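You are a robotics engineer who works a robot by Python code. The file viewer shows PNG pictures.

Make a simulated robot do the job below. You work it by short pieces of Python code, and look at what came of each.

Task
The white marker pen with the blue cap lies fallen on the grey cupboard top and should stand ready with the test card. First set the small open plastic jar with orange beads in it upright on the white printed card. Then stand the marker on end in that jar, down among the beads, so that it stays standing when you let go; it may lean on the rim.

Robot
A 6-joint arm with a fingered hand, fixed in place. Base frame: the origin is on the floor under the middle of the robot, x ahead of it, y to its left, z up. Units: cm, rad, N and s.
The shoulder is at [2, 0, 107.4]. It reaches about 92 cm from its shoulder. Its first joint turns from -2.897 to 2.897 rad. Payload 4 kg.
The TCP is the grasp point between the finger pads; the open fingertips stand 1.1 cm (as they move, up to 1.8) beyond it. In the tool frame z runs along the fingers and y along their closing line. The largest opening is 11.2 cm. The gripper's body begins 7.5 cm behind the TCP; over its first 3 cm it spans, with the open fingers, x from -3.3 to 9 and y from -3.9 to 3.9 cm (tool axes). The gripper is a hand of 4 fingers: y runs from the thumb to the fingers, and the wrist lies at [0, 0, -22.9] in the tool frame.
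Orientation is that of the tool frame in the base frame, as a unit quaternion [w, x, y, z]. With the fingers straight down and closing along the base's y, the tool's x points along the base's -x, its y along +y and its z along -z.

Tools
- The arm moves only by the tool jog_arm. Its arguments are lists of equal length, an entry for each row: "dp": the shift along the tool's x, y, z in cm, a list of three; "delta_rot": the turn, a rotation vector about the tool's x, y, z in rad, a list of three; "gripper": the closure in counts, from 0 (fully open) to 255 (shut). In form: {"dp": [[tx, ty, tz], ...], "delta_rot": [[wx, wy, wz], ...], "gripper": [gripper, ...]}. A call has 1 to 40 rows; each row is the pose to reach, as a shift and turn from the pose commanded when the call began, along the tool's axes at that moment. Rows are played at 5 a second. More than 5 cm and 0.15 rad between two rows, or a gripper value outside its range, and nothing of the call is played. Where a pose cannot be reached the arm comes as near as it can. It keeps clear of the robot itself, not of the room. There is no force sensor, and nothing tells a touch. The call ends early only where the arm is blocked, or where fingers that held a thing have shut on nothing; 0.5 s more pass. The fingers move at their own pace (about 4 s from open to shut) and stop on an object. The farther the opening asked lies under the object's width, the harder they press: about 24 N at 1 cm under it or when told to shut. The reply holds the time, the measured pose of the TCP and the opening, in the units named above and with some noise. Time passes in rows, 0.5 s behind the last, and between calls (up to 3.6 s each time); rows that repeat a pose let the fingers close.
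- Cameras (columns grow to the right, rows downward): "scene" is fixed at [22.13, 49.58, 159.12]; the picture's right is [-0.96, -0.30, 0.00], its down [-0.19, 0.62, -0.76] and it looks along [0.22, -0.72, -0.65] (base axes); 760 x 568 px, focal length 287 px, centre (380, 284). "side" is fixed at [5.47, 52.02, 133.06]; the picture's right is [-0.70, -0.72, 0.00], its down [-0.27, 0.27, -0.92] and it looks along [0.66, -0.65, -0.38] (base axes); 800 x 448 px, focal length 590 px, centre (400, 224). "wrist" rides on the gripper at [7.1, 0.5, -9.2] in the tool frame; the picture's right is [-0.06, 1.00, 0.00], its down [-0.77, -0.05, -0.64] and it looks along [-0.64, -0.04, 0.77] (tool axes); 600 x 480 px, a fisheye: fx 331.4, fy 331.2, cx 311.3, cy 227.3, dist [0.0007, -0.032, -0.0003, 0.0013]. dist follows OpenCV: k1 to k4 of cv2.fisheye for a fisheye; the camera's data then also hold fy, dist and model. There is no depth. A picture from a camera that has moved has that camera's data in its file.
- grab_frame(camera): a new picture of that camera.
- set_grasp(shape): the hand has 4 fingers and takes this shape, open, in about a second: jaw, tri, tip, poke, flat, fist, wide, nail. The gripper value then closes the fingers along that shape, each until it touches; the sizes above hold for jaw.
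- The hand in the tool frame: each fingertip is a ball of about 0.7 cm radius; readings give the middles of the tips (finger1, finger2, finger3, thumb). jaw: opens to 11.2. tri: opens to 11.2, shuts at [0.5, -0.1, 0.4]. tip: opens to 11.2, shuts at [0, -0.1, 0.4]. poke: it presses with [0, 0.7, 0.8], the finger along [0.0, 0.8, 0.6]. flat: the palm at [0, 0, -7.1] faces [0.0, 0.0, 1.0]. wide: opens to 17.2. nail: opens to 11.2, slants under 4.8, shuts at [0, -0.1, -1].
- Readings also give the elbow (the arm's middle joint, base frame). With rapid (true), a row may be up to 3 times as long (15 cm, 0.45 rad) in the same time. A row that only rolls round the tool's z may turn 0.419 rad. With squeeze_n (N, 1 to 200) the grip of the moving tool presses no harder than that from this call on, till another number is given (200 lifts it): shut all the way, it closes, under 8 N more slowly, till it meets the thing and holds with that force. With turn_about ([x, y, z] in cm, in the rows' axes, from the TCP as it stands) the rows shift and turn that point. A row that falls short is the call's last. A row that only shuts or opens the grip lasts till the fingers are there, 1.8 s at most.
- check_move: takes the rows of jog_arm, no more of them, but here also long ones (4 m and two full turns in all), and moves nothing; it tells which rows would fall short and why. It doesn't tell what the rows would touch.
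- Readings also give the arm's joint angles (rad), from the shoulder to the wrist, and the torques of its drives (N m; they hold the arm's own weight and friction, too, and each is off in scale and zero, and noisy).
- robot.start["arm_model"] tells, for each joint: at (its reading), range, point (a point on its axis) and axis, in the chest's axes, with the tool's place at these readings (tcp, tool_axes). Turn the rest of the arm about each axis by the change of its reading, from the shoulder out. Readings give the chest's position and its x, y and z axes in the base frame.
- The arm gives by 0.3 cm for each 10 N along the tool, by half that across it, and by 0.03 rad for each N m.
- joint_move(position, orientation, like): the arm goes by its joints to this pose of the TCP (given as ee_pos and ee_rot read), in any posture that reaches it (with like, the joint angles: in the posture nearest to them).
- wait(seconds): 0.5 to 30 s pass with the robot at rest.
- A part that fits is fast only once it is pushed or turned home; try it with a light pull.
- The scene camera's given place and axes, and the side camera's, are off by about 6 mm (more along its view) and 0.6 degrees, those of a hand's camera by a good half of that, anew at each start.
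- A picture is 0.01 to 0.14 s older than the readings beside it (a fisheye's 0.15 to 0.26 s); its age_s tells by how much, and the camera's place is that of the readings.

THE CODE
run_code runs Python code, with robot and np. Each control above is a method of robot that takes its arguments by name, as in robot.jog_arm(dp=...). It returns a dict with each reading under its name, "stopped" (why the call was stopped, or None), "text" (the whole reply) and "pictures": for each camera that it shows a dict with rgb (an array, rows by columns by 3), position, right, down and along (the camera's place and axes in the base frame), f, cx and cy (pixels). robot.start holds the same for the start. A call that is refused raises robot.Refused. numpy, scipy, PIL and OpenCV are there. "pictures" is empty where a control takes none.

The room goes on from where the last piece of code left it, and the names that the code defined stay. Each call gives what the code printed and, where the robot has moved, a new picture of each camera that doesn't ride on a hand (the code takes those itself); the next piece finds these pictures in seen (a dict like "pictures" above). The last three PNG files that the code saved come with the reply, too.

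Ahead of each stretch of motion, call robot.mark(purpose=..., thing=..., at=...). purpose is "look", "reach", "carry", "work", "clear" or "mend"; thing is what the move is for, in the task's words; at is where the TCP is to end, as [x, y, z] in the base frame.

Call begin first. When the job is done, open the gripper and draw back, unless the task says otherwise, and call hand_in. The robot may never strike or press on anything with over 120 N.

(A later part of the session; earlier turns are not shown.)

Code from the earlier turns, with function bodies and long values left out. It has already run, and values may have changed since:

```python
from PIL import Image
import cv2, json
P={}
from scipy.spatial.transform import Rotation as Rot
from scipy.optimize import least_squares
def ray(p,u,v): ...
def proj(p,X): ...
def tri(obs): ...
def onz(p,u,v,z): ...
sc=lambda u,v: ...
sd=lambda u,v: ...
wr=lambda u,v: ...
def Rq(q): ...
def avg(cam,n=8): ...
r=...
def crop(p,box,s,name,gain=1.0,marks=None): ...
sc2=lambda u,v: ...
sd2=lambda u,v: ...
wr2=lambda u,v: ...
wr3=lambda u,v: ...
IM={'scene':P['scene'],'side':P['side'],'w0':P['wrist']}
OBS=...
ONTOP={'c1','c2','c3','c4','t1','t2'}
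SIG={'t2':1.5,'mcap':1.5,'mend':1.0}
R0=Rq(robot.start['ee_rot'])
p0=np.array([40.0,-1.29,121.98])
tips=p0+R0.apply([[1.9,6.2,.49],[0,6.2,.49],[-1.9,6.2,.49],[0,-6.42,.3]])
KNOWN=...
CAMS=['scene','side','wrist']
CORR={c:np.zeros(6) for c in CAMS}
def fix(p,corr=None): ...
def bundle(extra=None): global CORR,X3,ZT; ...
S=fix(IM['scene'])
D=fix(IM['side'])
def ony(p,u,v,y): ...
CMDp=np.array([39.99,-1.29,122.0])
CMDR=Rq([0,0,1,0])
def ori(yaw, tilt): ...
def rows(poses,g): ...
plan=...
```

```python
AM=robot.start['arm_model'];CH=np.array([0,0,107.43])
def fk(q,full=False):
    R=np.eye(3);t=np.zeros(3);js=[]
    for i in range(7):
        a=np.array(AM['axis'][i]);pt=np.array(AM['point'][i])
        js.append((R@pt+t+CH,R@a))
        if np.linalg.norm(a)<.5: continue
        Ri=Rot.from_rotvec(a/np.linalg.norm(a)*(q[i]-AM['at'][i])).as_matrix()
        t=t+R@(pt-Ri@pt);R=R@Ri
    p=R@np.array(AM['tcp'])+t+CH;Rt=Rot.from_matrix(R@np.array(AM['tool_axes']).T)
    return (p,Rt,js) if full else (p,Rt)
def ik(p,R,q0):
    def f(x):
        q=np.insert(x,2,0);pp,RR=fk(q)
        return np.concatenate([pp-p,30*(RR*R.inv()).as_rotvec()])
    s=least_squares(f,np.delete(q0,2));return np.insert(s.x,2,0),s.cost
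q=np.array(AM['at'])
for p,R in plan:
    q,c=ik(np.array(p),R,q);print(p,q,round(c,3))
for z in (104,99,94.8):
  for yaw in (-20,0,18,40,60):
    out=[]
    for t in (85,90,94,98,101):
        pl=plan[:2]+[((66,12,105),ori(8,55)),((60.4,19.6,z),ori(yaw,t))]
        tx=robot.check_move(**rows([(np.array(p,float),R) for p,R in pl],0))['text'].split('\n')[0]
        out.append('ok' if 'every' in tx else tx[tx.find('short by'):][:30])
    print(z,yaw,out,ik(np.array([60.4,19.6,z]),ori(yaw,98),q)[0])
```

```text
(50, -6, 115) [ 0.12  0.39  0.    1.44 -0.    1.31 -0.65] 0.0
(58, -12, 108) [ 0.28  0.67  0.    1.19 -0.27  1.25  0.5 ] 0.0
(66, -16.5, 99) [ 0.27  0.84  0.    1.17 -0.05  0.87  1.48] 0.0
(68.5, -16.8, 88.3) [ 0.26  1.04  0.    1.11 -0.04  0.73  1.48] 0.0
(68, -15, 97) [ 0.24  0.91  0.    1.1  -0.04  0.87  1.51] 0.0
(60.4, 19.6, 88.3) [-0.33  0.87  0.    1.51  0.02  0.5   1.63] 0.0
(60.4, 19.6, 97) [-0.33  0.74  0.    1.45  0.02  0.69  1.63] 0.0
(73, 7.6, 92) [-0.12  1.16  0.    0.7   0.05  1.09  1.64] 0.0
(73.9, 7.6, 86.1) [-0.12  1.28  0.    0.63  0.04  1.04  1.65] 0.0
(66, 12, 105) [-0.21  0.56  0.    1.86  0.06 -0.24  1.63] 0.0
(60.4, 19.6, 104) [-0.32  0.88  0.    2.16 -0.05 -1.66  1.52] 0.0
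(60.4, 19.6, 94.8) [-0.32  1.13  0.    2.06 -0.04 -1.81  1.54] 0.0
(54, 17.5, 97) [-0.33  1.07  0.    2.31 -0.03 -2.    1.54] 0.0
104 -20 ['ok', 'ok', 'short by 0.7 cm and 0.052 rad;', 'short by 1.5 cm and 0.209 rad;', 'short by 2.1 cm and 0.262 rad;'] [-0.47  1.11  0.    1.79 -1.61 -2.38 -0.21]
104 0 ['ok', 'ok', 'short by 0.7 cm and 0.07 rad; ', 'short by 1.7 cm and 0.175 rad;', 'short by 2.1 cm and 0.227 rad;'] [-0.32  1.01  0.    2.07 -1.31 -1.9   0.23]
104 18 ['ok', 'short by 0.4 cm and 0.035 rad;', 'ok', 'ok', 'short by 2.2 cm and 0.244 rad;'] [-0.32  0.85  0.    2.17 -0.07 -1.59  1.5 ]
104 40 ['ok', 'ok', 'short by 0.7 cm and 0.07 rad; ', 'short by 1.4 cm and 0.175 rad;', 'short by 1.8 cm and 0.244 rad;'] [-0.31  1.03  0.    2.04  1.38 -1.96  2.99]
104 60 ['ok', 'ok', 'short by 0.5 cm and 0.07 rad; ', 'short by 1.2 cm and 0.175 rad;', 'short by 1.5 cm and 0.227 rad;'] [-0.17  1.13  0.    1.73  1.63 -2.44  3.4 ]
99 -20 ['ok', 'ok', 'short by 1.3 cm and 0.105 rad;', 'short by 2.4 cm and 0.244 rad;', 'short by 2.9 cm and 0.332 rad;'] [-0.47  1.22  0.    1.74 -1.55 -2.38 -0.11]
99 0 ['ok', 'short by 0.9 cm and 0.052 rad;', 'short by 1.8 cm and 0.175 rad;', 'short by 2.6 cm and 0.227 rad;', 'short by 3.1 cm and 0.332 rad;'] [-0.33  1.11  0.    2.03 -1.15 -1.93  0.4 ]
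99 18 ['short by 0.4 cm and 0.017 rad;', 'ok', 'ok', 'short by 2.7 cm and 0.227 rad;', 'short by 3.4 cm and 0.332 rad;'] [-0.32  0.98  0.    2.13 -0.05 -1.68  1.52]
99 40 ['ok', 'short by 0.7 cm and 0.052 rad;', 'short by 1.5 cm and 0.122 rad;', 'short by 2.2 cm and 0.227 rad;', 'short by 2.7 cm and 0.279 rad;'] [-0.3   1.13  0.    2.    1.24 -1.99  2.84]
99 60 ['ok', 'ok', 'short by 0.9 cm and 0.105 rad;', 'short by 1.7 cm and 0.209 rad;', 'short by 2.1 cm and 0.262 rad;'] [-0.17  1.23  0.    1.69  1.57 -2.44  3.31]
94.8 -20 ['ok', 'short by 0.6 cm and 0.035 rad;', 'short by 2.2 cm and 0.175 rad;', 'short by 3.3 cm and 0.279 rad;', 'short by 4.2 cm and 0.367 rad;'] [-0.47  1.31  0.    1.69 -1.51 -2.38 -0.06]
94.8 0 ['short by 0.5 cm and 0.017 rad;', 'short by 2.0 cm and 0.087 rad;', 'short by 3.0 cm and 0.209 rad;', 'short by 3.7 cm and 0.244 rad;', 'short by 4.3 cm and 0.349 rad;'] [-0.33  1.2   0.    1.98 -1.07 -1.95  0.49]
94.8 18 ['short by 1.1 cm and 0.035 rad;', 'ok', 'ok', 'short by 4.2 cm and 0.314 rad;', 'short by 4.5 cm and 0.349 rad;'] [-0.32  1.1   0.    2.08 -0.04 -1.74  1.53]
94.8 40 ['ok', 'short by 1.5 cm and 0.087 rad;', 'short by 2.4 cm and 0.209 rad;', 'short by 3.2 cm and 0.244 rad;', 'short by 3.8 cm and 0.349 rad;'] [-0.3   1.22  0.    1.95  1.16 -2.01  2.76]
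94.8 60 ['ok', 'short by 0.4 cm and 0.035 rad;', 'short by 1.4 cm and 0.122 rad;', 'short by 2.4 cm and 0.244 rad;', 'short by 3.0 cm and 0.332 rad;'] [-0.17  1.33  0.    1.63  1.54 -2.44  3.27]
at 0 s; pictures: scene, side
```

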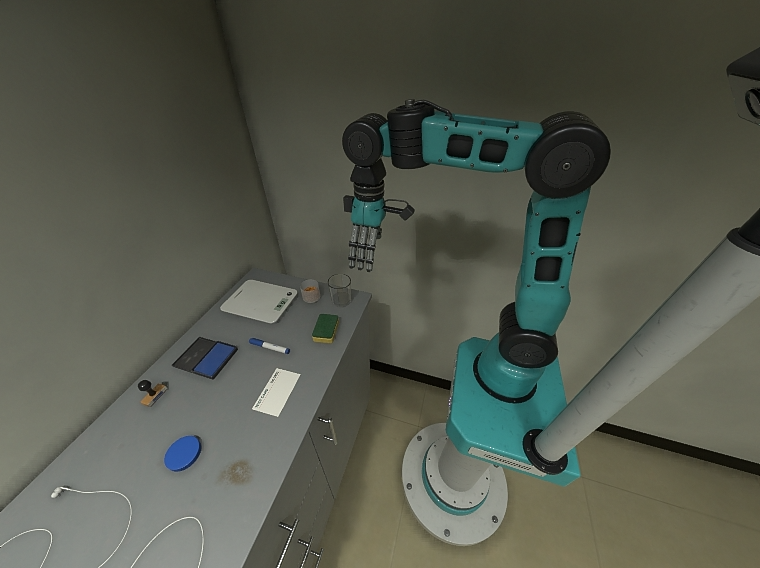

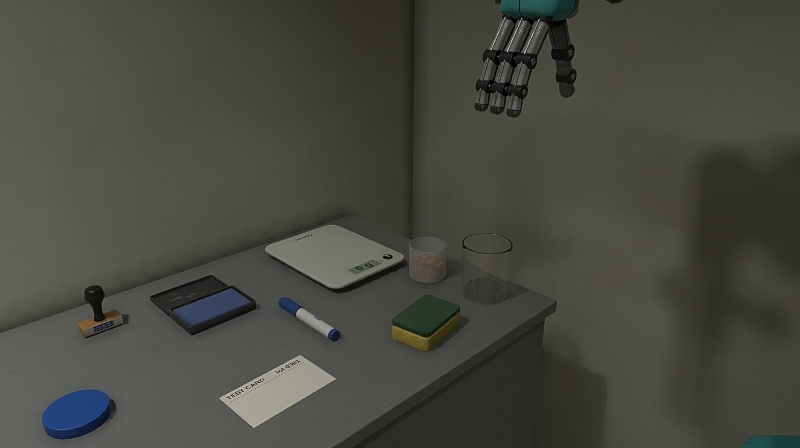

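```python
def ori(yaw,tilt):
    # camera on the robot's side (as at the start); fingers lean forward by tilt, heading yaw (deg)
    return Rot.from_euler('z',yaw,degrees=True)*Rot.from_euler('y',-tilt,degrees=True)*Rq([0,0,1,0])
LOG=[]
def go(poses,g,**kw):
    global CMDp,CMDR,last
    r=robot.jog_arm(**rows(poses,g),**kw);last=r;LOG.append(r)
    CMDp,CMDR=np.array(poses[-1][0],float),poses[-1][1]
    print(r['text']);print('stopped',r['stopped'],'err',np.array(r['ee_pos'])-CMDp,np.degrees((Rq(r['ee_rot'])*CMDR.inv()).as_rotvec()))
    return r
def ease(n): return (1-np.cos(np.pi*np.arange(1,n+1)/n))/2
def line(p,R,n):
    rv=(CMDR.inv()*R).as_rotvec()
    return [(CMDp+(np.array(p)-CMDp)*s,CMDR*Rot.from_rotvec(rv*s)) for s in ease(n)]
def bez(ctrl,ss):
    from math import comb
    c=np.array(ctrl,float);m=len(c)-1
    return [sum(comb(m,i)*s**i*(1-s)**(m-i)*c[i] for i in range(m+1)) for s in ss]
def steps(poses):
    ps=[(CMDp,CMDR)]+poses
    return max(np.linalg.norm(a[0]-b[0]) for a,b in zip(ps,ps[1:])),max((a[1].inv()*b[1]).magnitude() for a,b in zip(ps,ps[1:]))
tgt=np.array([68.0,-16.5,96.0]);n=17
ps=bez([CMDp,(63,-13.5,110),tgt],ease(n))
poses=[(p,R) for p,(_,R) in zip(ps,line(tgt,ori(-30,8),n))]
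print(steps(poses))
t=robot.check_move(**rows(poses,0))['text'];print(t)
if 'every row' in t:
    robot.mark(purpose='reach',thing='small open plastic jar with orange beads',at=[68.5,-16.8,88.8])
    go(poses,np.linspace(0,38,n))
    IM['w1'],_=avg('wrist',5)
    crop(IM['w1'],(0,0,600,480),2,'c.png',1.2,proj(fix(IM['w1']),np.array(list(X3.values()))))
```

```text
(np.float64(4.009430755481968), 0.0499617277661098)
every row is in reach
fingertips at the last pose, as now bent (base frame): [[69.5, -10.2, 95.2], [71.1, -11.2, 95.5], [72.8, -12.1, 95.8], [64.8, -22.0, 95.7]]
time: 3.9
ee_pos: [67.94, -16.47, 95.88]
ee_rot: [0.069, 0.258, 0.963, -0.018]
width: 9.36
shape: jaw
fingertips: [[1.84, 5.37, 0.41], [0.0, 5.38, 0.47], [-2.0, 5.4, 0.36], [0.07, -5.56, 0.34]]
joint angles: [0.22, 1.019, 0.0, 0.874, 0.096, 1.11, -1.356]
joint torques: [-0.15, -24.93, 0.18, -5.96, 0.05, -0.08, 0.02]
elbow: [36.31, -7.71, 124.87]
joints allow a turn about the tool's z of: [4.363, -1.571]
chest position: [0.01, 0.03, 107.51]
chest axes: [[1.0, 0.0, 0.0], [0.0, 1.0, 0.0], [0.0, 0.0, 1.0]]
stopped None err [-0.06  0.03 -0.12] [-0.04 -0.18  0.01]
at 4 s; pictures: scene, side, c.png
```

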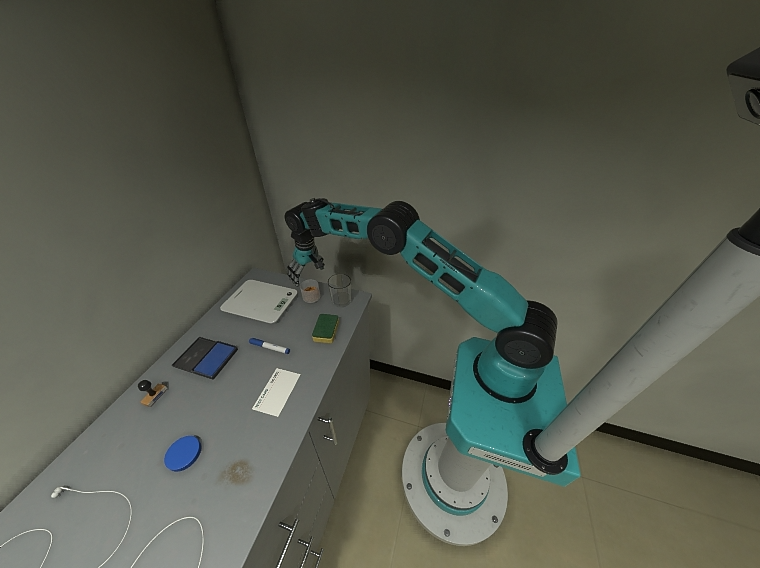

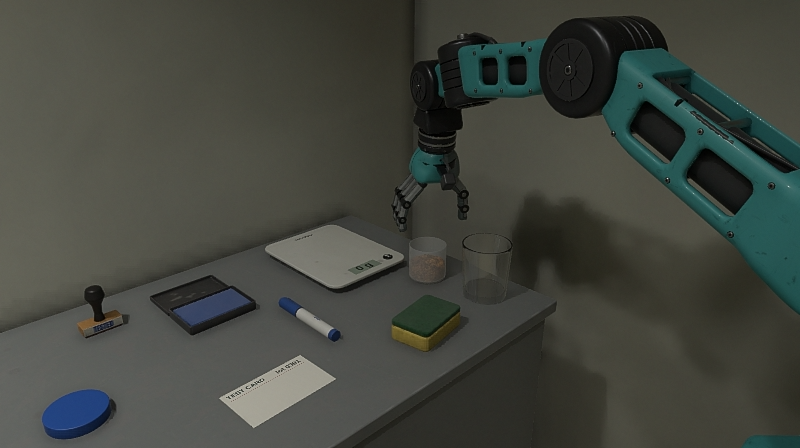

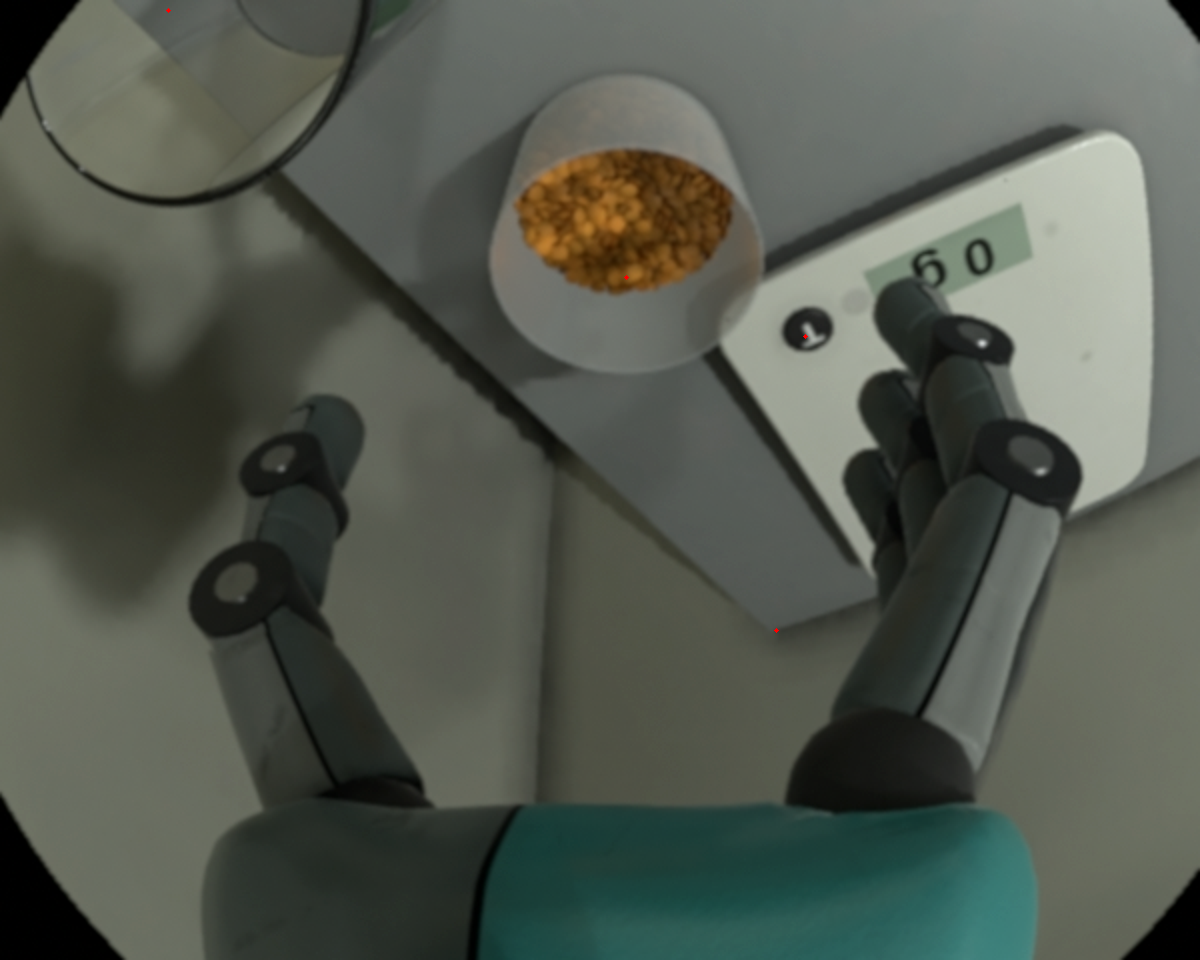

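```python
def circ(p,uvs,z):
    X=np.array([onz(p,u,v,z)[:2] for u,v in uvs])
    s=least_squares(lambda c:np.linalg.norm(X-c[:2],axis=1)-c[2],[*X.mean(0),3]);return s.x,np.abs(s.fun).max()
rim=np.array([(490,262),(764,255),(627,373),(627,146),(514,198),(737,193),(530,340),(725,337)])/2
c,e=circ(fix(IM['w1']),rim,90.6);print(c,e)
OBS['jarrim']['w1']=tuple(proj(fix(IM['w1']),[c[0],c[1],90.6])[0])
OBS['btn']['w1']=(807/2,329/2);OBS['t2']['w1']=(775/2,632/2)
def tipsw(r): return np.array(r['ee_pos'])+Rq(r['ee_rot']).apply(r['fingertips'])
T=tipsw(last)
print(proj(fix(IM['w1']),T)*2)
bundle()
print(circ(fix(IM['w1']),rim,X3['jarrim'][2]))
print('base',circ(fix(IM['w1']),np.array([(532,122),(560,93),(625,73),(685,91),(715,121)])/2,ZT))
sdp,_=avg('side',3)
crop(sdp,(370,150,520,300),7,'b.png',1.8,proj(fix(sdp),T))
crop(IM['w1'],(220,20,460,260),5,'c.png',1.3,proj(fix(IM['w1']),T))
```

```text
[ 68.4  -16.65   3.28] 0.03379814138125603
[[925.54 300.81]
 [907.53 385.07]
 [891.06 467.86]
 [338.88 414.  ]]
cost 14.102837271107372 54 ZT 84.6825578100953 0.31090282300442557
scene [-0.18  0.25 -0.  ] [-0.5   0.47 -0.17]
side [-0.03 -0.08  0.29] [-0.02  0.17 -0.13]
wrist [0.08 0.28 0.25] [-0.16  0.15 -0.13]
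c1 [64.43 13.43 84.69] [0.27 0.21 0.31] [[-0.2, 0.1], [-0.1, -0.0], [-0.3, -0.4]]
c2 [56.73 13.24 84.69] [0.23 0.2  0.31] [[-0.3, -0.2], [0.1, 0.2], [-0.0, 0.0]]
c3 [56.29 25.83 84.68] [0.26 0.22 0.31] [[0.1, -0.1], [-0.1, -0.0]]
c4 [63.93 26.08 84.68] [0.3  0.23 0.31] [[0.1, 0.2], [0.0, -0.1]]
t1 [ 47.73 -25.37  84.67] [0.18 0.31 0.31] [[0.2, -0.1], [-0.1, -0.2], [0.1, -0.2]]
t2 [100.06 -25.26  84.68] [0.62 0.41 0.32] [[0.4, -0.8], [0.3, -0.4], [1.3, 0.9], [0.1, -0.6]]
btn [ 75.74 -14.02  86.71] [0.29 0.21 0.31] [[0.2, 0.2], [0.2, 0.2], [0.3, 0.1], [0.1, 0.3]]
jarrim [ 68.38 -16.57  90.72] [0.23 0.22 0.29] [[-0.0, 0.0], [0.0, 0.1], [0.2, 0.4], [-0.1, -0.0]]
glassrim [ 57.09 -18.28  94.07] [0.22 0.27 0.27] [[0.2, 0.2], [-0.0, -0.0], [-0.0, 0.2]]
mcap [77.3   7.75 85.6 ] [0.63 0.38 0.56] [[0.2, 0.2], [0.1, 0.1], [0.1, 0.8]]
mend [63.78  7.69 85.42] [0.35 0.27 0.4 ] [[0.0, 0.0], [-0.2, -0.2], [-0.3, -0.6]]
(array([ 68.39, -16.57,   3.25]), np.float64(0.03486022868334704))
base (array([ 68.37, -16.58,   3.26]), np.float64(0.007127784111433222))
at 4 s; pictures: b.png, c.png
```

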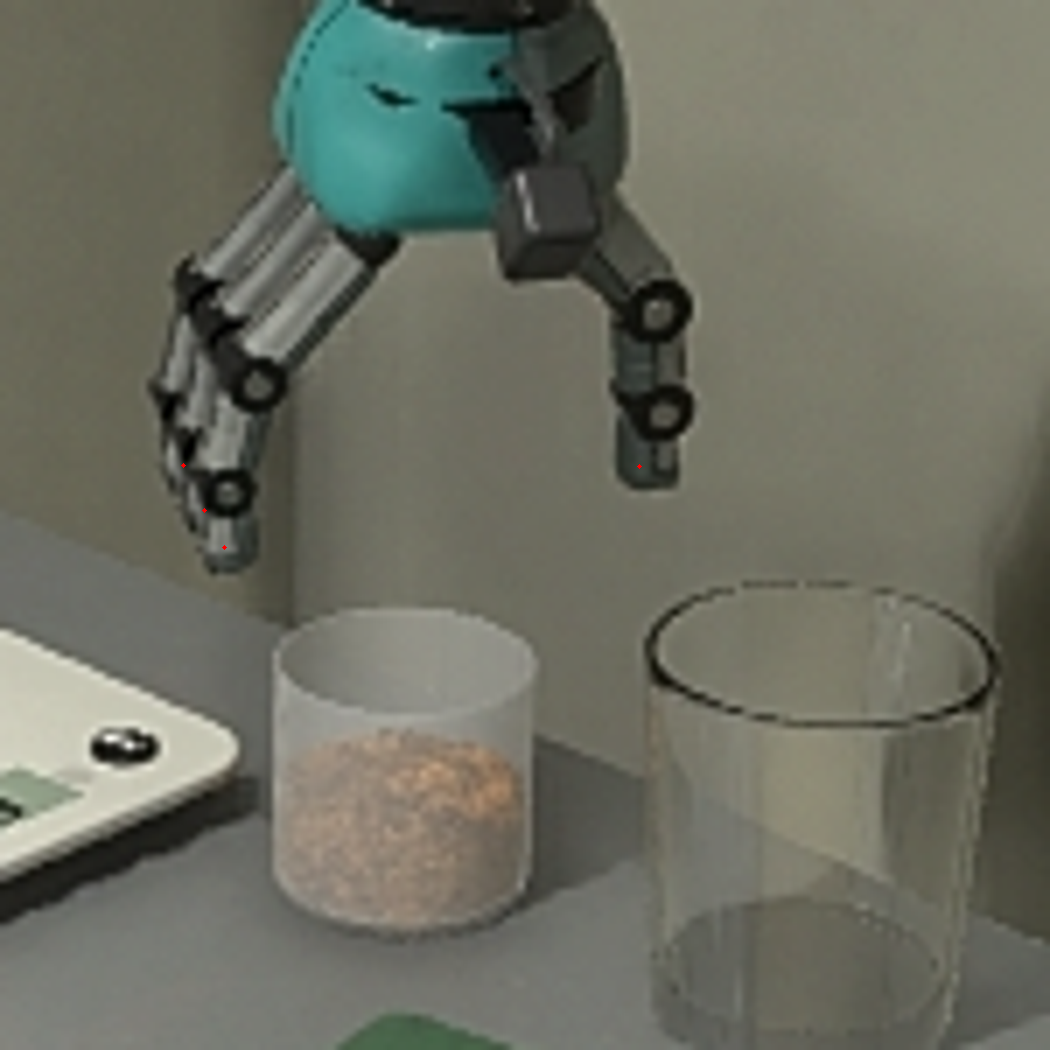

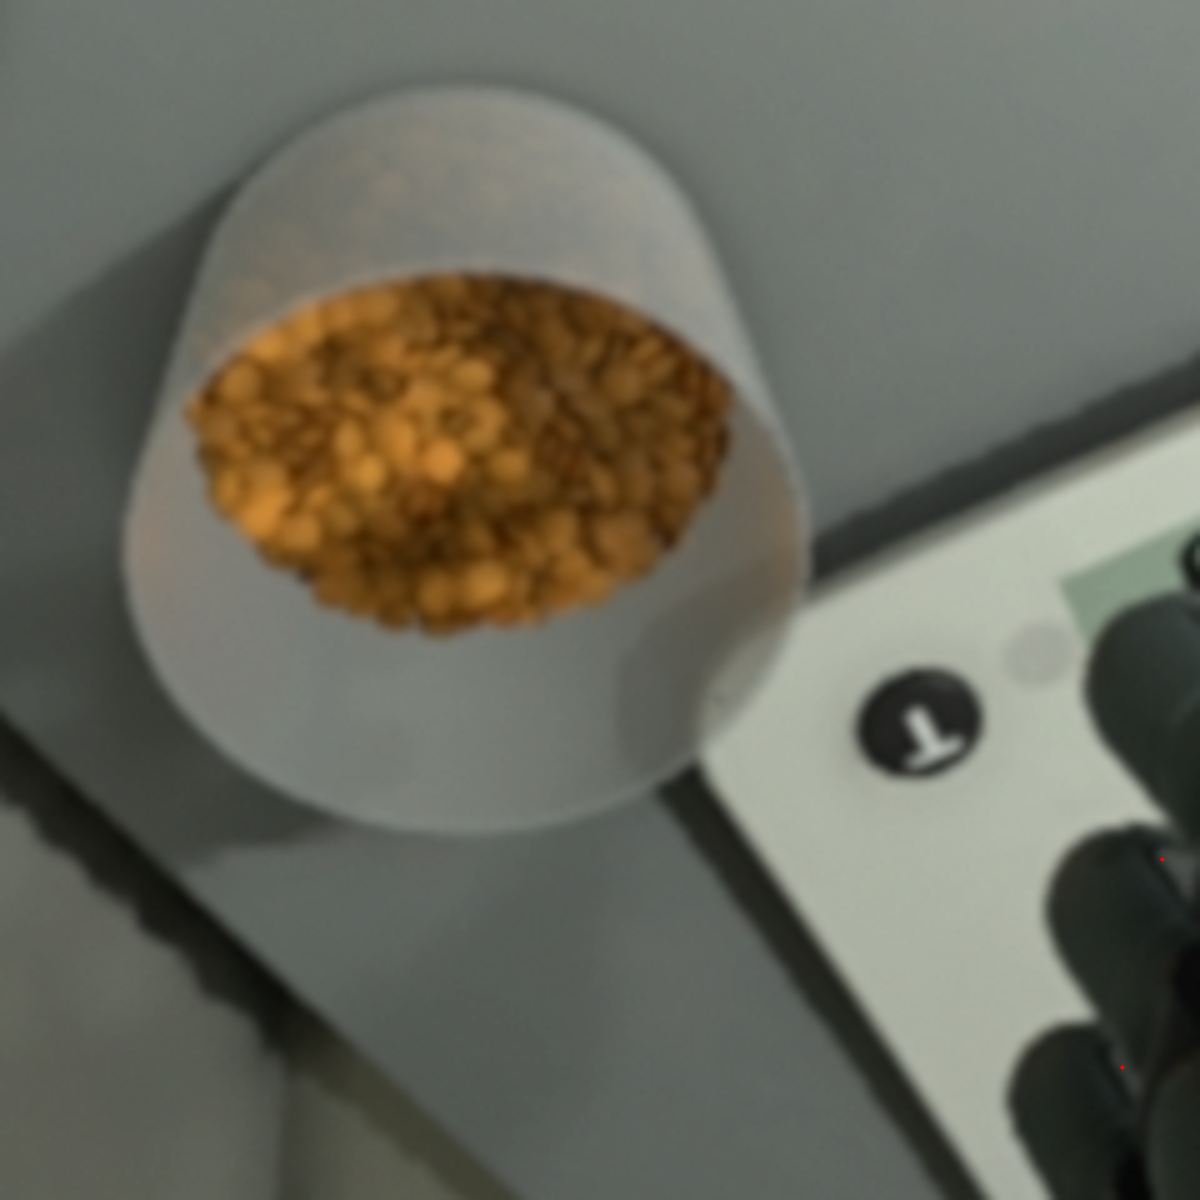

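```python
KNOWN+=[('w1',np.array([67.97,-16.48,95.93])+CMDR.apply(t),np.array(uv)/2) for t,uv in [((1.9,5.38,.41),(911,313)),((0,5.38,.41),(893,401)),((-1.9,5.38,.41),(873,479)),((0,-5.55,.3),(331,427))]]
KNOWN+=[('side',T[0],(370+231/7,150+546/7)),('side',T[3],(370+647/7,150+463/7))]
bundle()
J=X3['jarrim'].copy()
G=np.array([J[0]-0.05,J[1]+0.05,88.8]);print(G)
if np.linalg.norm(G[:2]-[68.4,-16.6])<.6:
    robot.mark(purpose='reach',thing='small open plastic jar with orange beads',at=G.tolist())
    poses=line(G,CMDR,7);poses+= [poses[-1]]*2
    go(poses,[38]*7+[150]*2,squeeze_n=10)
    w,_=avg('wrist',3);sdp,_=avg('side',3)
    crop(w,(0,0,600,480),2,'c.png',1.2)
    crop(sdp,(370,170,520,320),7,'b.png',1.8)
```

```text
cost 29.393849987284742 66 ZT 84.7660828034738 0.19648700355127202
scene [-0.13  0.2  -0.19] [-0.57  0.45 -0.44]
side [ 0.13 -0.05  0.07] [-0.05  0.01 -0.27]
wrist [0.28 0.06 0.07] [-0.23  0.27 -0.44]
c1 [64.13 13.72 84.77] [0.18 0.11 0.2 ] [[-0.1, 0.1], [-0.0, 0.0], [-0.3, -0.1]]
c2 [56.45 13.49 84.78] [0.15 0.11 0.2 ] [[-0.3, -0.2], [0.2, 0.3], [0.0, 0.3]]
c3 [55.98 26.06 84.76] [0.19 0.14 0.2 ] [[0.2, -0.0], [-0.1, -0.0]]
c4 [63.6  26.35 84.76] [0.22 0.14 0.2 ] [[0.1, 0.2], [0.0, -0.2]]
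t1 [ 47.64 -25.14  84.76] [0.12 0.21 0.2 ] [[0.2, -0.1], [-0.1, -0.2], [0.2, -0.2]]
t2 [ 99.82 -24.73  84.76] [0.5  0.32 0.2 ] [[0.3, -0.9], [0.3, -0.3], [1.3, 0.4], [0.1, -0.5]]
btn [ 75.54 -13.65  86.78] [0.16 0.07 0.18] [[0.2, 0.1], [0.2, 0.2], [0.2, -0.1], [0.2, 0.3]]
jarrim [ 68.21 -16.21  90.8 ] [0.11 0.08 0.18] [[-0.1, 0.0], [-0.1, 0.0], [0.3, 0.3], [-0.2, -0.0]]
glassrim [ 56.96 -17.99  94.15] [0.17 0.2  0.2 ] [[0.2, 0.2], [0.0, -0.0], [-0.0, 0.3]]
mcap [76.99  8.11 85.7 ] [0.57 0.33 0.49] [[0.2, 0.2], [0.1, 0.1], [0.1, 0.8]]
mend [63.5   7.99 85.51] [0.29 0.2  0.32] [[0.0, 0.1], [-0.1, -0.1], [-0.2, -0.4]]
[ 68.16 -16.16  88.8 ]
time: 7.3
ee_pos: [68.22, -16.05, 88.75]
ee_rot: [0.069, 0.258, 0.963, -0.017]
width: 5.46
shape: jaw
fingertips: [[1.85, 2.81, 0.49], [-0.04, 3.27, 0.35], [-1.9, 2.75, 0.37], [0.03, -3.98, 0.26]]
joint angles: [0.215, 1.105, 0.0, 0.932, 0.075, 0.967, -1.326]
joint torques: [0.53, -25.79, 0.22, -5.33, -0.03, -0.08, 0.07]
elbow: [37.54, -7.82, 121.6]
joints allow a turn about the tool's z of: [4.189, -1.571]
chest position: [0.01, 0.03, 107.51]
chest axes: [[1.0, 0.0, 0.0], [0.0, 1.0, 0.0], [0.0, 0.0, 1.0]]
stopped None err [ 0.06  0.11 -0.05] [ 0.07 -0.21  0.02]
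at 7 s; pictures: scene, side, c.png, b.png
```

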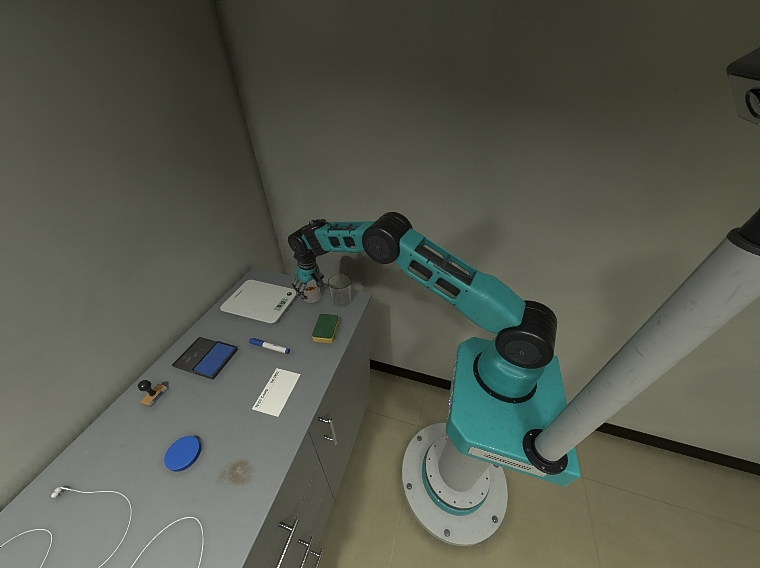

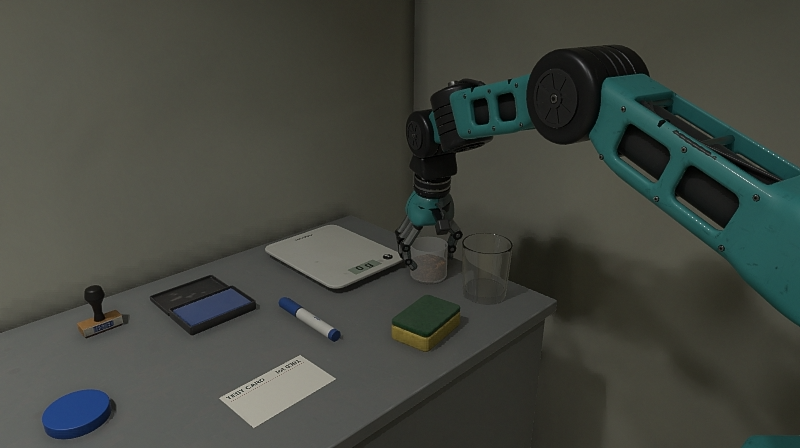

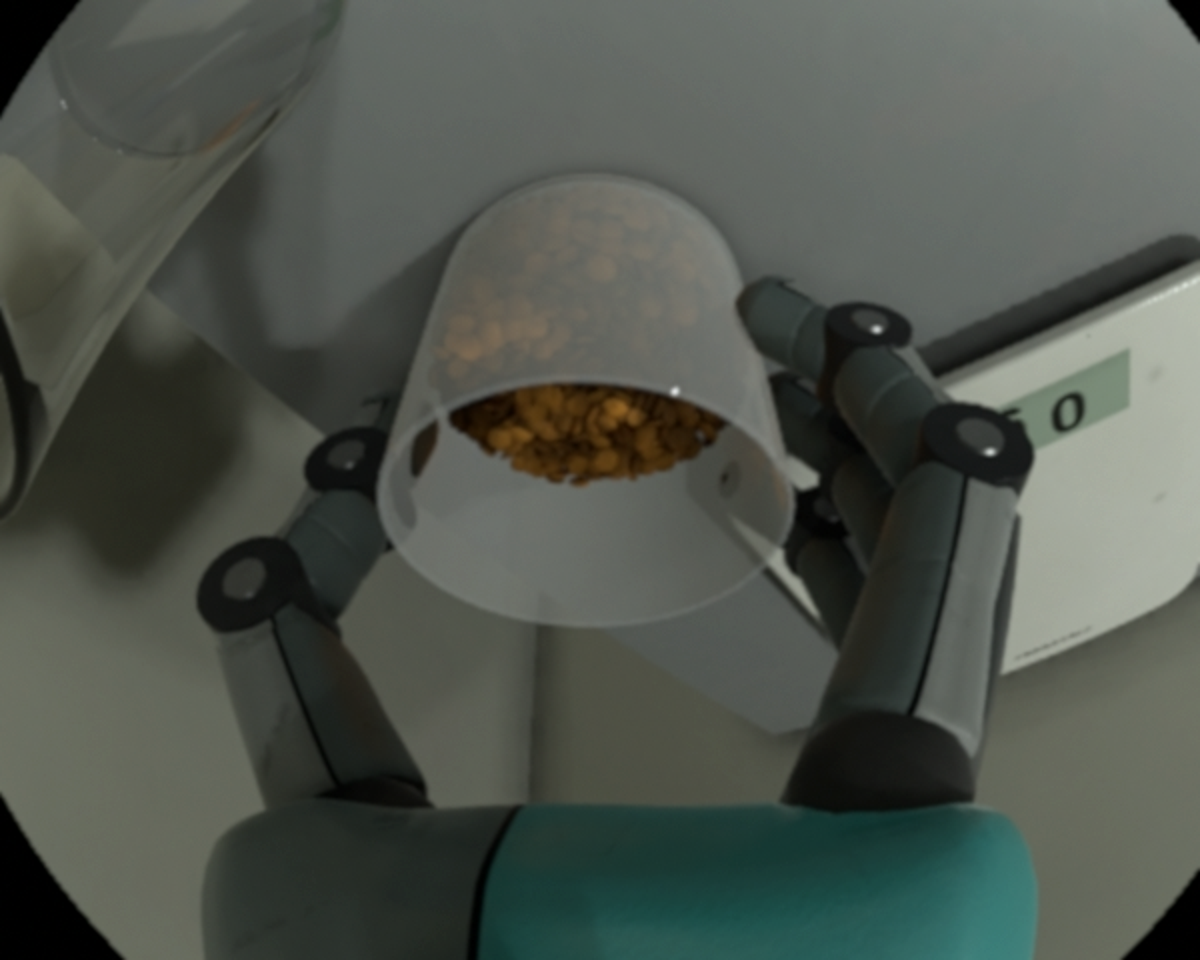

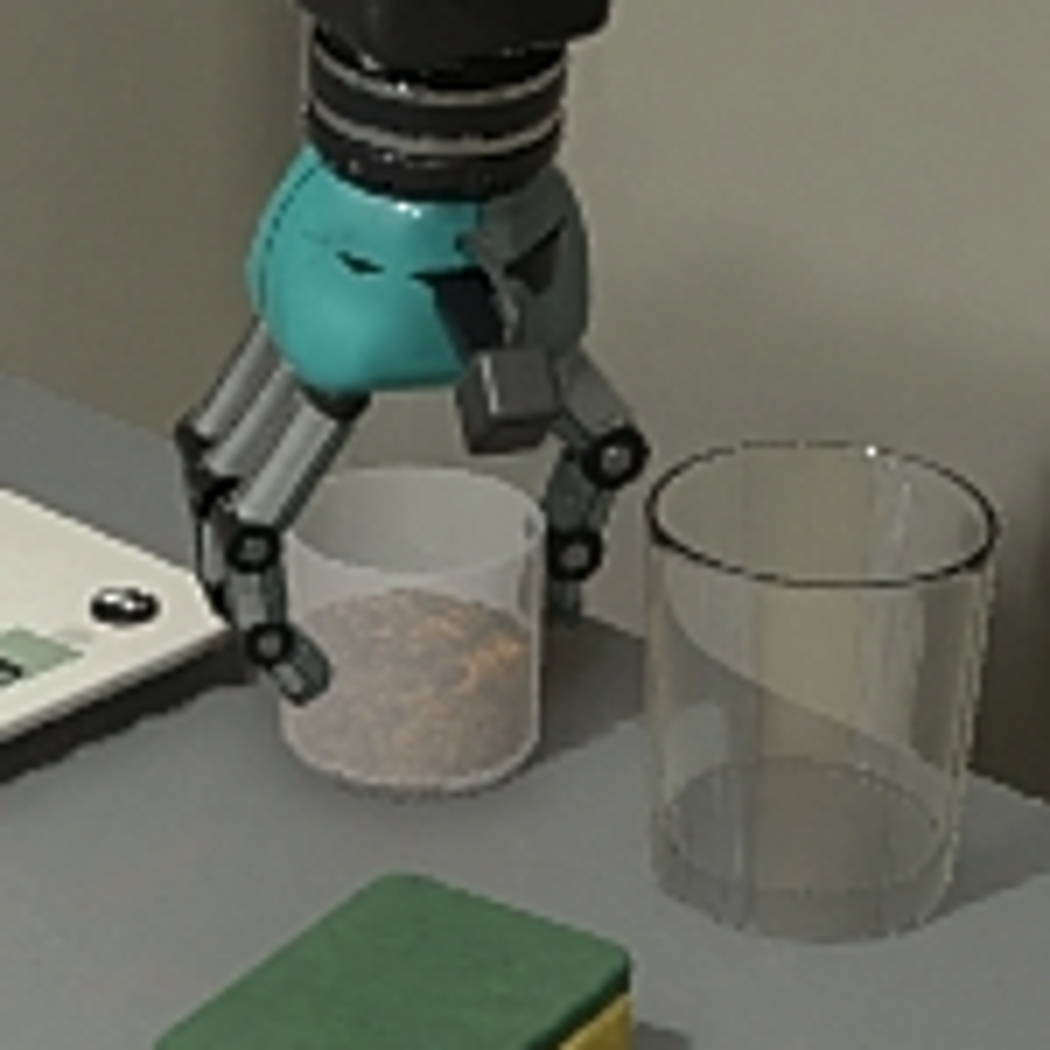

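```python
WG=w
rimg=np.array([(378,500),(795,505),(590,627),(590,377),(440,405),(740,412)])/2
c,e=circ(fix(w),rimg,X3['jarrim'][2]);print(c,e)
JOFF=CMDR.inv().apply(np.array([c[0],c[1],88.8])-np.array([68.18,-16.1,88.8]));print(JOFF)
CARD=np.mean([X3[k] for k in ['c1','c2','c3','c4']],0)
Rp=ori(2,8)
PL=np.array([CARD[0],CARD[1],88.8])-Rp.apply(JOFF);print(CARD,PL)
n=22;ss=ease(n)
ps=bez([CMDp,CMDp+[0,0,9],CMDp+[0,2,10],PL+[1,-6,10],PL+[0,0,7],PL+[0,0,1.8]],ss)
sm=lambda x:np.clip(x,0,1)**2*(3-2*np.clip(x,0,1))
poses=[(p,ori(-30+32*sm((s-.15)/.75),8)) for p,s in zip(ps,ss)]
print(steps(poses));print(np.array(ps))
t=robot.check_move(**rows(poses,150))['text'];print(t)
if 'every row' in t:
    robot.mark(purpose='carry',thing='small open plastic jar with orange beads',at=PL.tolist())
    go(poses,150)
    w,_=avg('wrist',4);sdp,_=avg('side',3);IM['w2']=w
    crop(w,(0,0,600,480),2,'c.png',1.0,proj(fix(w),np.array(list(X3.values()))))
    crop(sdp,(190,250,390,440),6,'b.png',1.6)
```

```text
[ 68.4  -16.51   3.37] 0.061066219079287
[-0.39 -0.25  0.06]
[60.04 19.91 84.77] [59.64 20.14 88.8 ]
(np.float64(4.622971482694764), 0.07918185501337915)
[[ 68.16 -16.16  89.03]
 [ 68.16 -16.15  89.68]
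 [ 68.16 -16.1   90.68]
 [ 68.13 -15.93  91.9 ]
 [ 68.05 -15.5   93.22]
 [ 67.87 -14.62  94.5 ]
 [ 67.53 -13.09  95.65]
 [ 66.98 -10.75  96.56]
 [ 66.23  -7.56  97.21]
 [ 65.28  -3.65  97.56]
 [ 64.21   0.74  97.61]
 [ 63.12   5.23  97.38]
 [ 62.1    9.42  96.89]
 [ 61.24  13.02  96.2 ]
 [ 60.59  15.81  95.35]
 [ 60.14  17.78  94.4 ]
 [ 59.87  19.01  93.44]
 [ 59.72  19.69  92.52]
 [ 59.66  20.    91.73]
 [ 59.64  20.11  91.12]
 [ 59.64  20.14  90.73]
 [ 59.64  20.14  90.6 ]]
every row is in reach
fingertips at the last pose, as now bent (base frame): [[57.7, 23.0, 89.9], [59.6, 23.5, 90.2], [61.5, 22.9, 90.5], [59.8, 16.2, 90.3]]
time: 12.2
ee_pos: [59.52, 20.1, 90.63]
ee_rot: [0.068, -0.018, 0.997, 0.002]
width: 5.42
shape: jaw
fingertips: [[1.84, 2.89, 0.56], [-0.03, 3.26, 0.54], [-1.9, 2.75, 0.37], [0.03, -3.98, 0.26]]
joint angles: [-0.36, 0.874, 0.0, 1.379, 0.058, 0.754, -1.29]
joint torques: [0.17, -24.02, 0.21, -5.24, -0.08, -0.13, 0.0]
elbow: [32.29, 11.07, 129.12]
joints allow a turn about the tool's z of: [4.189, -1.571]
chest position: [0.01, 0.03, 107.51]
chest axes: [[1.0, 0.0, 0.0], [0.0, 1.0, 0.0], [0.0, 0.0, 1.0]]
stopped None err [-0.12 -0.04  0.03] [0.08 0.2  0.07]
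at 12 s; pictures: scene, side, c.png, b.png
```

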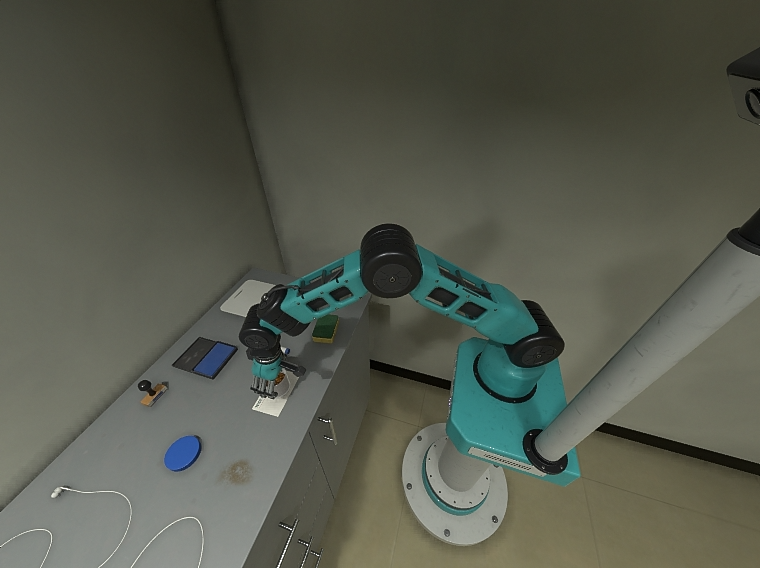

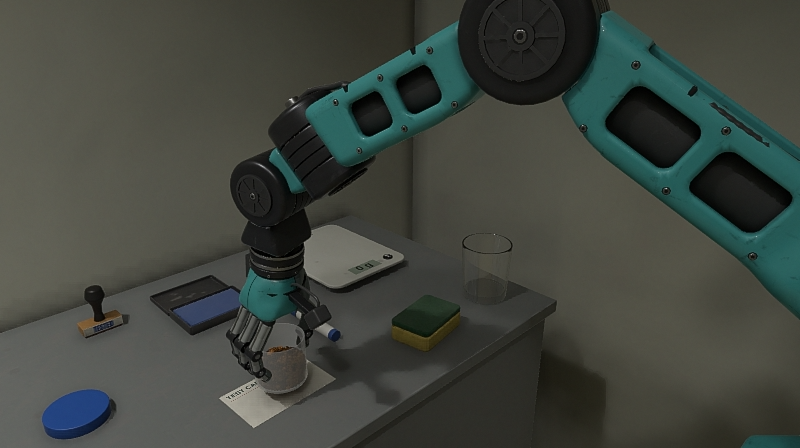

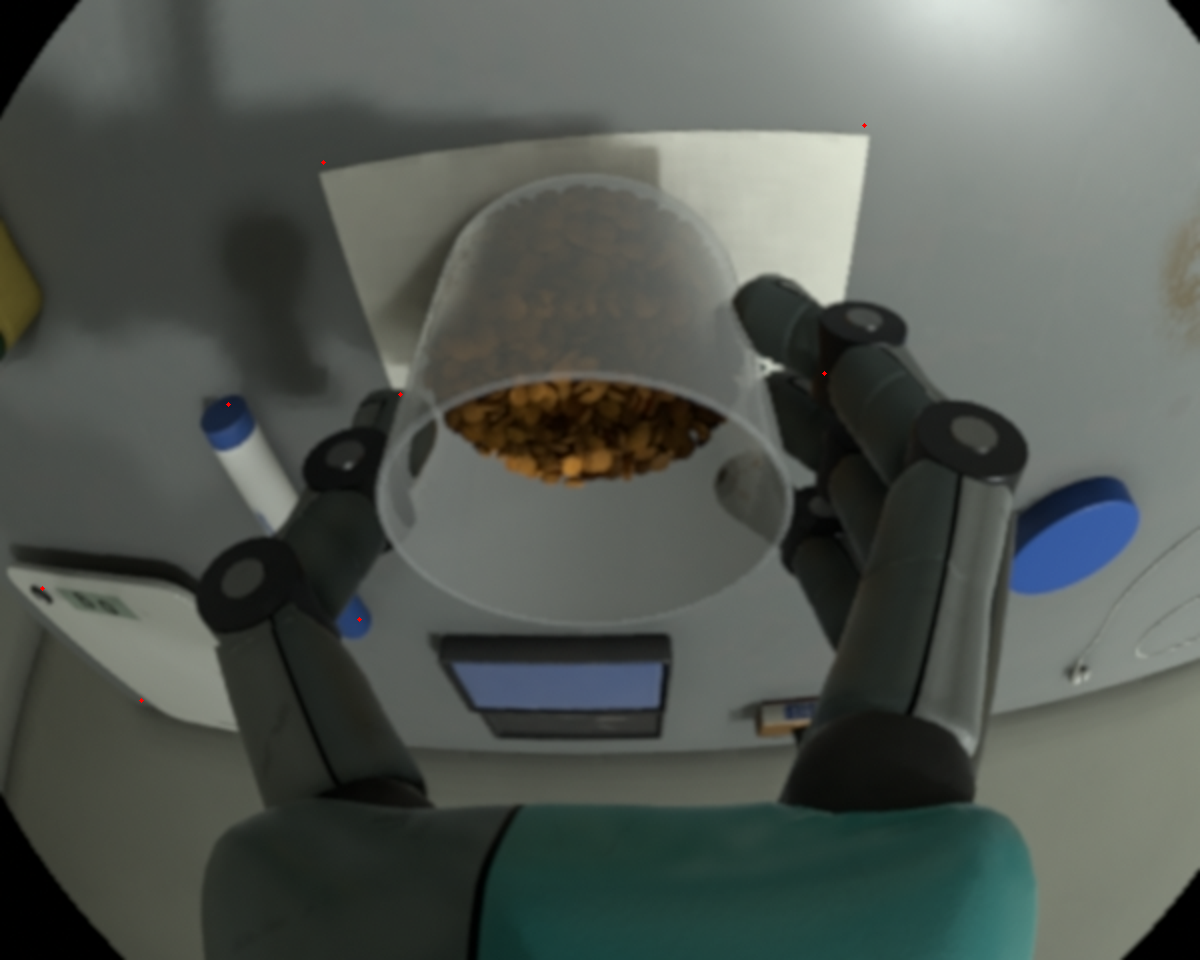

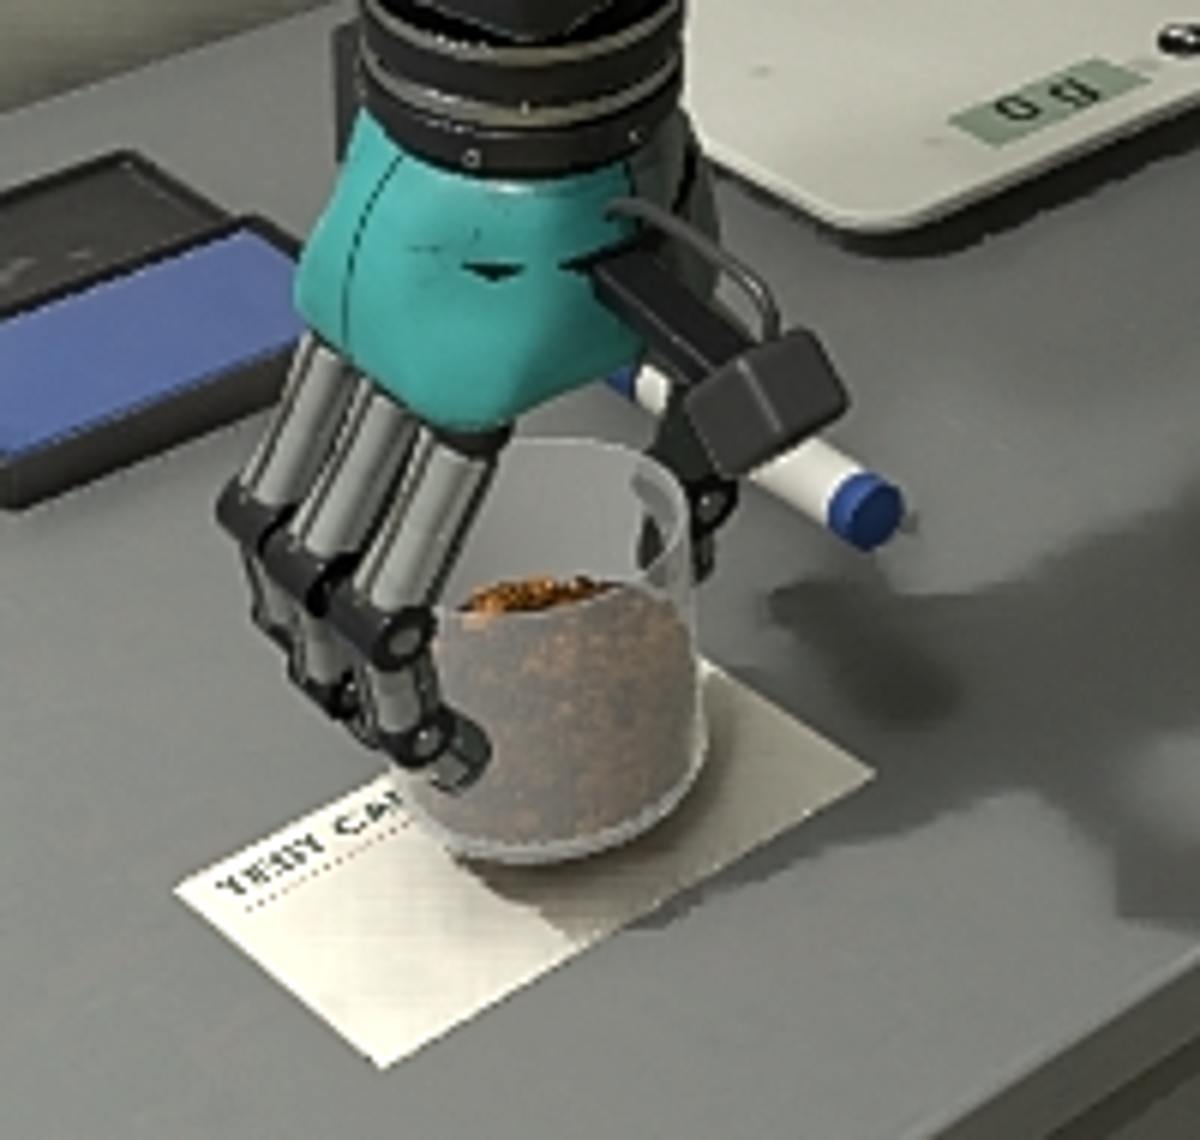

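```python
OBS['c2']['w2']=(319/2,173/2);OBS['c3']['w2']=(869/2,135/2);OBS['btn']['w2']=(41/2,593/2);OBS['mend']['w2']=(224/2,413/2)
bundle()
CARD=np.mean([X3[k] for k in ['c1','c2','c3','c4']],0)
for z in (90.7,90.9,91.1): print(z,circ(fix(WG),rimg,z))
baseg=np.array([(460,238),(500,199),(590,173),(670,193),(722,238)])/2
for z in (84.6,84.8,85.0): print(z,circ(fix(WG),baseg,z))
rim2=np.array([(376,498),(794,503),(590,626),(585,372),(440,401),(740,409)])/2
base2=np.array([(459,238),(500,197),(585,173),(668,194),(718,238)])/2
print(circ(fix(w),rim2,92.75),circ(fix(w),base2,86.6),CARD)
```

```text
cost 40.78810439018499 74 ZT 85.02675628649709 0.10910449724910623
scene [-0.19  0.16 -0.11] [-0.62  0.47 -0.14]
side [-0.02 -0.1   0.23] [-0.    0.11  0.04]
wrist [0.27 0.01 0.08] [-0.39  0.32 -0.18]
c1 [64.2  13.74 85.03] [0.12 0.08 0.12] [[-0.1, 0.1], [0.0, 0.1], [-0.2, -0.0]]
c2 [56.59 13.5  85.03] [0.07 0.06 0.11] [[-0.4, -0.4], [0.2, -0.1], [-0.1, 0.8], [0.2, -0.4]]
c3 [56.12 26.12 85.05] [0.06 0.05 0.11] [[0.1, 0.1], [-0.4, 0.0], [-0.4, -0.2]]
c4 [63.74 26.32 85.02] [0.14 0.09 0.12] [[0.1, 0.2], [-0.0, -0.1]]
t1 [ 47.55 -24.8   85.01] [0.1  0.16 0.12] [[0.2, -0.0], [-0.0, -0.6], [0.5, -0.4]]
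t2 [ 99.62 -24.71  85.02] [0.43 0.3  0.12] [[0.3, -0.8], [0.3, -0.2], [1.2, 0.4], [0.1, -0.2]]
btn [ 75.47 -13.62  86.97] [0.1  0.06 0.1 ] [[0.3, 0.2], [0.3, 0.3], [0.1, -0.1], [0.5, 0.6], [-0.2, -0.5]]
jarrim [ 68.13 -16.13  90.98] [0.1  0.07 0.15] [[-0.0, 0.1], [0.0, 0.1], [0.3, 0.4], [-0.1, -0.0]]
glassrim [ 56.91 -17.89  94.26] [0.15 0.18 0.17] [[0.2, 0.3], [0.1, -0.0], [-0.0, 0.3]]
mcap [76.98  8.1  85.98] [0.55 0.32 0.46] [[0.3, 0.2], [0.1, 0.2], [0.1, 0.9]]
mend [63.51  8.02 85.8 ] [0.22 0.19 0.23] [[0.1, -0.0], [0.0, -0.4], [-0.1, -0.3], [0.3, -0.1]]
90.7 (array([ 68.49, -16.59,   3.43]), np.float64(0.05836531038030124))
90.9 (array([ 68.25, -16.41,   3.32]), np.float64(0.05647062035370176))
91.1 (array([ 68.02, -16.24,   3.21]), np.float64(0.054575930285069685))
84.6 (array([ 68.46, -16.63,   3.38]), np.float64(0.00937202039497187))
84.8 (array([ 68.35, -16.54,   3.33]), np.float64(0.009219144305003812))
85.0 (array([ 68.23, -16.45,   3.27]), np.float64(0.009066268197004401))
(array([59.91, 19.84,  3.41]), np.float64(0.05760583135665964)) (array([59.94, 19.74,  3.34]), np.float64(0.01366023708351305)) [60.16 19.92 85.03]
at 12 s; pictures: none, as the robot has not moved
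```

```python
PL=np.array([CMDp[0]+0.35,CMDp[1]+0.15,88.75])
robot.mark(purpose='carry',thing='small open plastic jar with orange beads',at=PL.tolist())
go(line(PL,CMDR,4),150)
w,_=avg('wrist',3);IM['w3']=w
crop(w,(0,0,600,480),2,'a.png',1.0)
if last['stopped'] is None:
    robot.mark(purpose='clear',thing='small open plastic jar with orange beads',at=PL.tolist())
    go([(CMDp,CMDR)],55)
    w,_=avg('wrist',4);sdp,_=avg('side',3);IM['w4']=w
    crop(w,(0,0,600,480),2,'c.png',1.0,proj(fix(w),np.array(list(X3.values()))))
    crop(sdp,(190,250,390,440),6,'b.png',1.6,proj(fix(sdp),tipsw(last)))
```

```text
time: 13.2
ee_pos: [59.97, 20.28, 88.73]
ee_rot: [0.069, -0.019, 0.997, 0.003]
width: 5.42
shape: jaw
fingertips: [[1.84, 2.89, 0.56], [-0.02, 3.18, 0.55], [-1.9, 2.75, 0.37], [0.03, -3.98, 0.26]]
joint angles: [-0.36, 0.915, 0.0, 1.365, 0.054, 0.73, -1.286]
joint torques: [0.05, -22.46, 0.02, -4.66, -0.07, -0.17, 0.08]
elbow: [33.14, 11.47, 128.42]
joints allow a turn about the tool's z of: [4.189, -1.571]
chest position: [0.0, 0.03, 107.51]
chest axes: [[1.0, 0.0, 0.0], [0.0, 1.0, 0.0], [0.0, 0.0, 1.0]]
stopped None err [-0.02 -0.01 -0.02] [0.19 0.09 0.2 ]
time: 15.2
ee_pos: [59.9, 20.33, 88.68]
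ee_rot: [0.068, -0.018, 0.997, 0.002]
width: 8.93
shape: jaw
fingertips: [[1.84, 4.98, 0.58], [-0.05, 5.0, 0.57], [-1.91, 5.01, 0.55], [0.02, -5.24, 0.26]]
joint angles: [-0.36, 0.916, 0.0, 1.365, 0.056, 0.728, -1.288]
joint torques: [-0.25, -23.74, 0.27, -4.98, -0.07, -0.08, 0.05]
elbow: [33.07, 11.7, 128.21]
joints allow a turn about the tool's z of: [4.189, -1.571]
chest position: [0.01, 0.03, 107.51]
chest axes: [[1.0, 0.0, 0.0], [0.0, 1.0, 0.0], [0.0, 0.0, 1.0]]
stopped None err [-0.09  0.04 -0.07] [0.08 0.2  0.07]
at 15 s; pictures: scene, side, a.png, c.png, b.png
```

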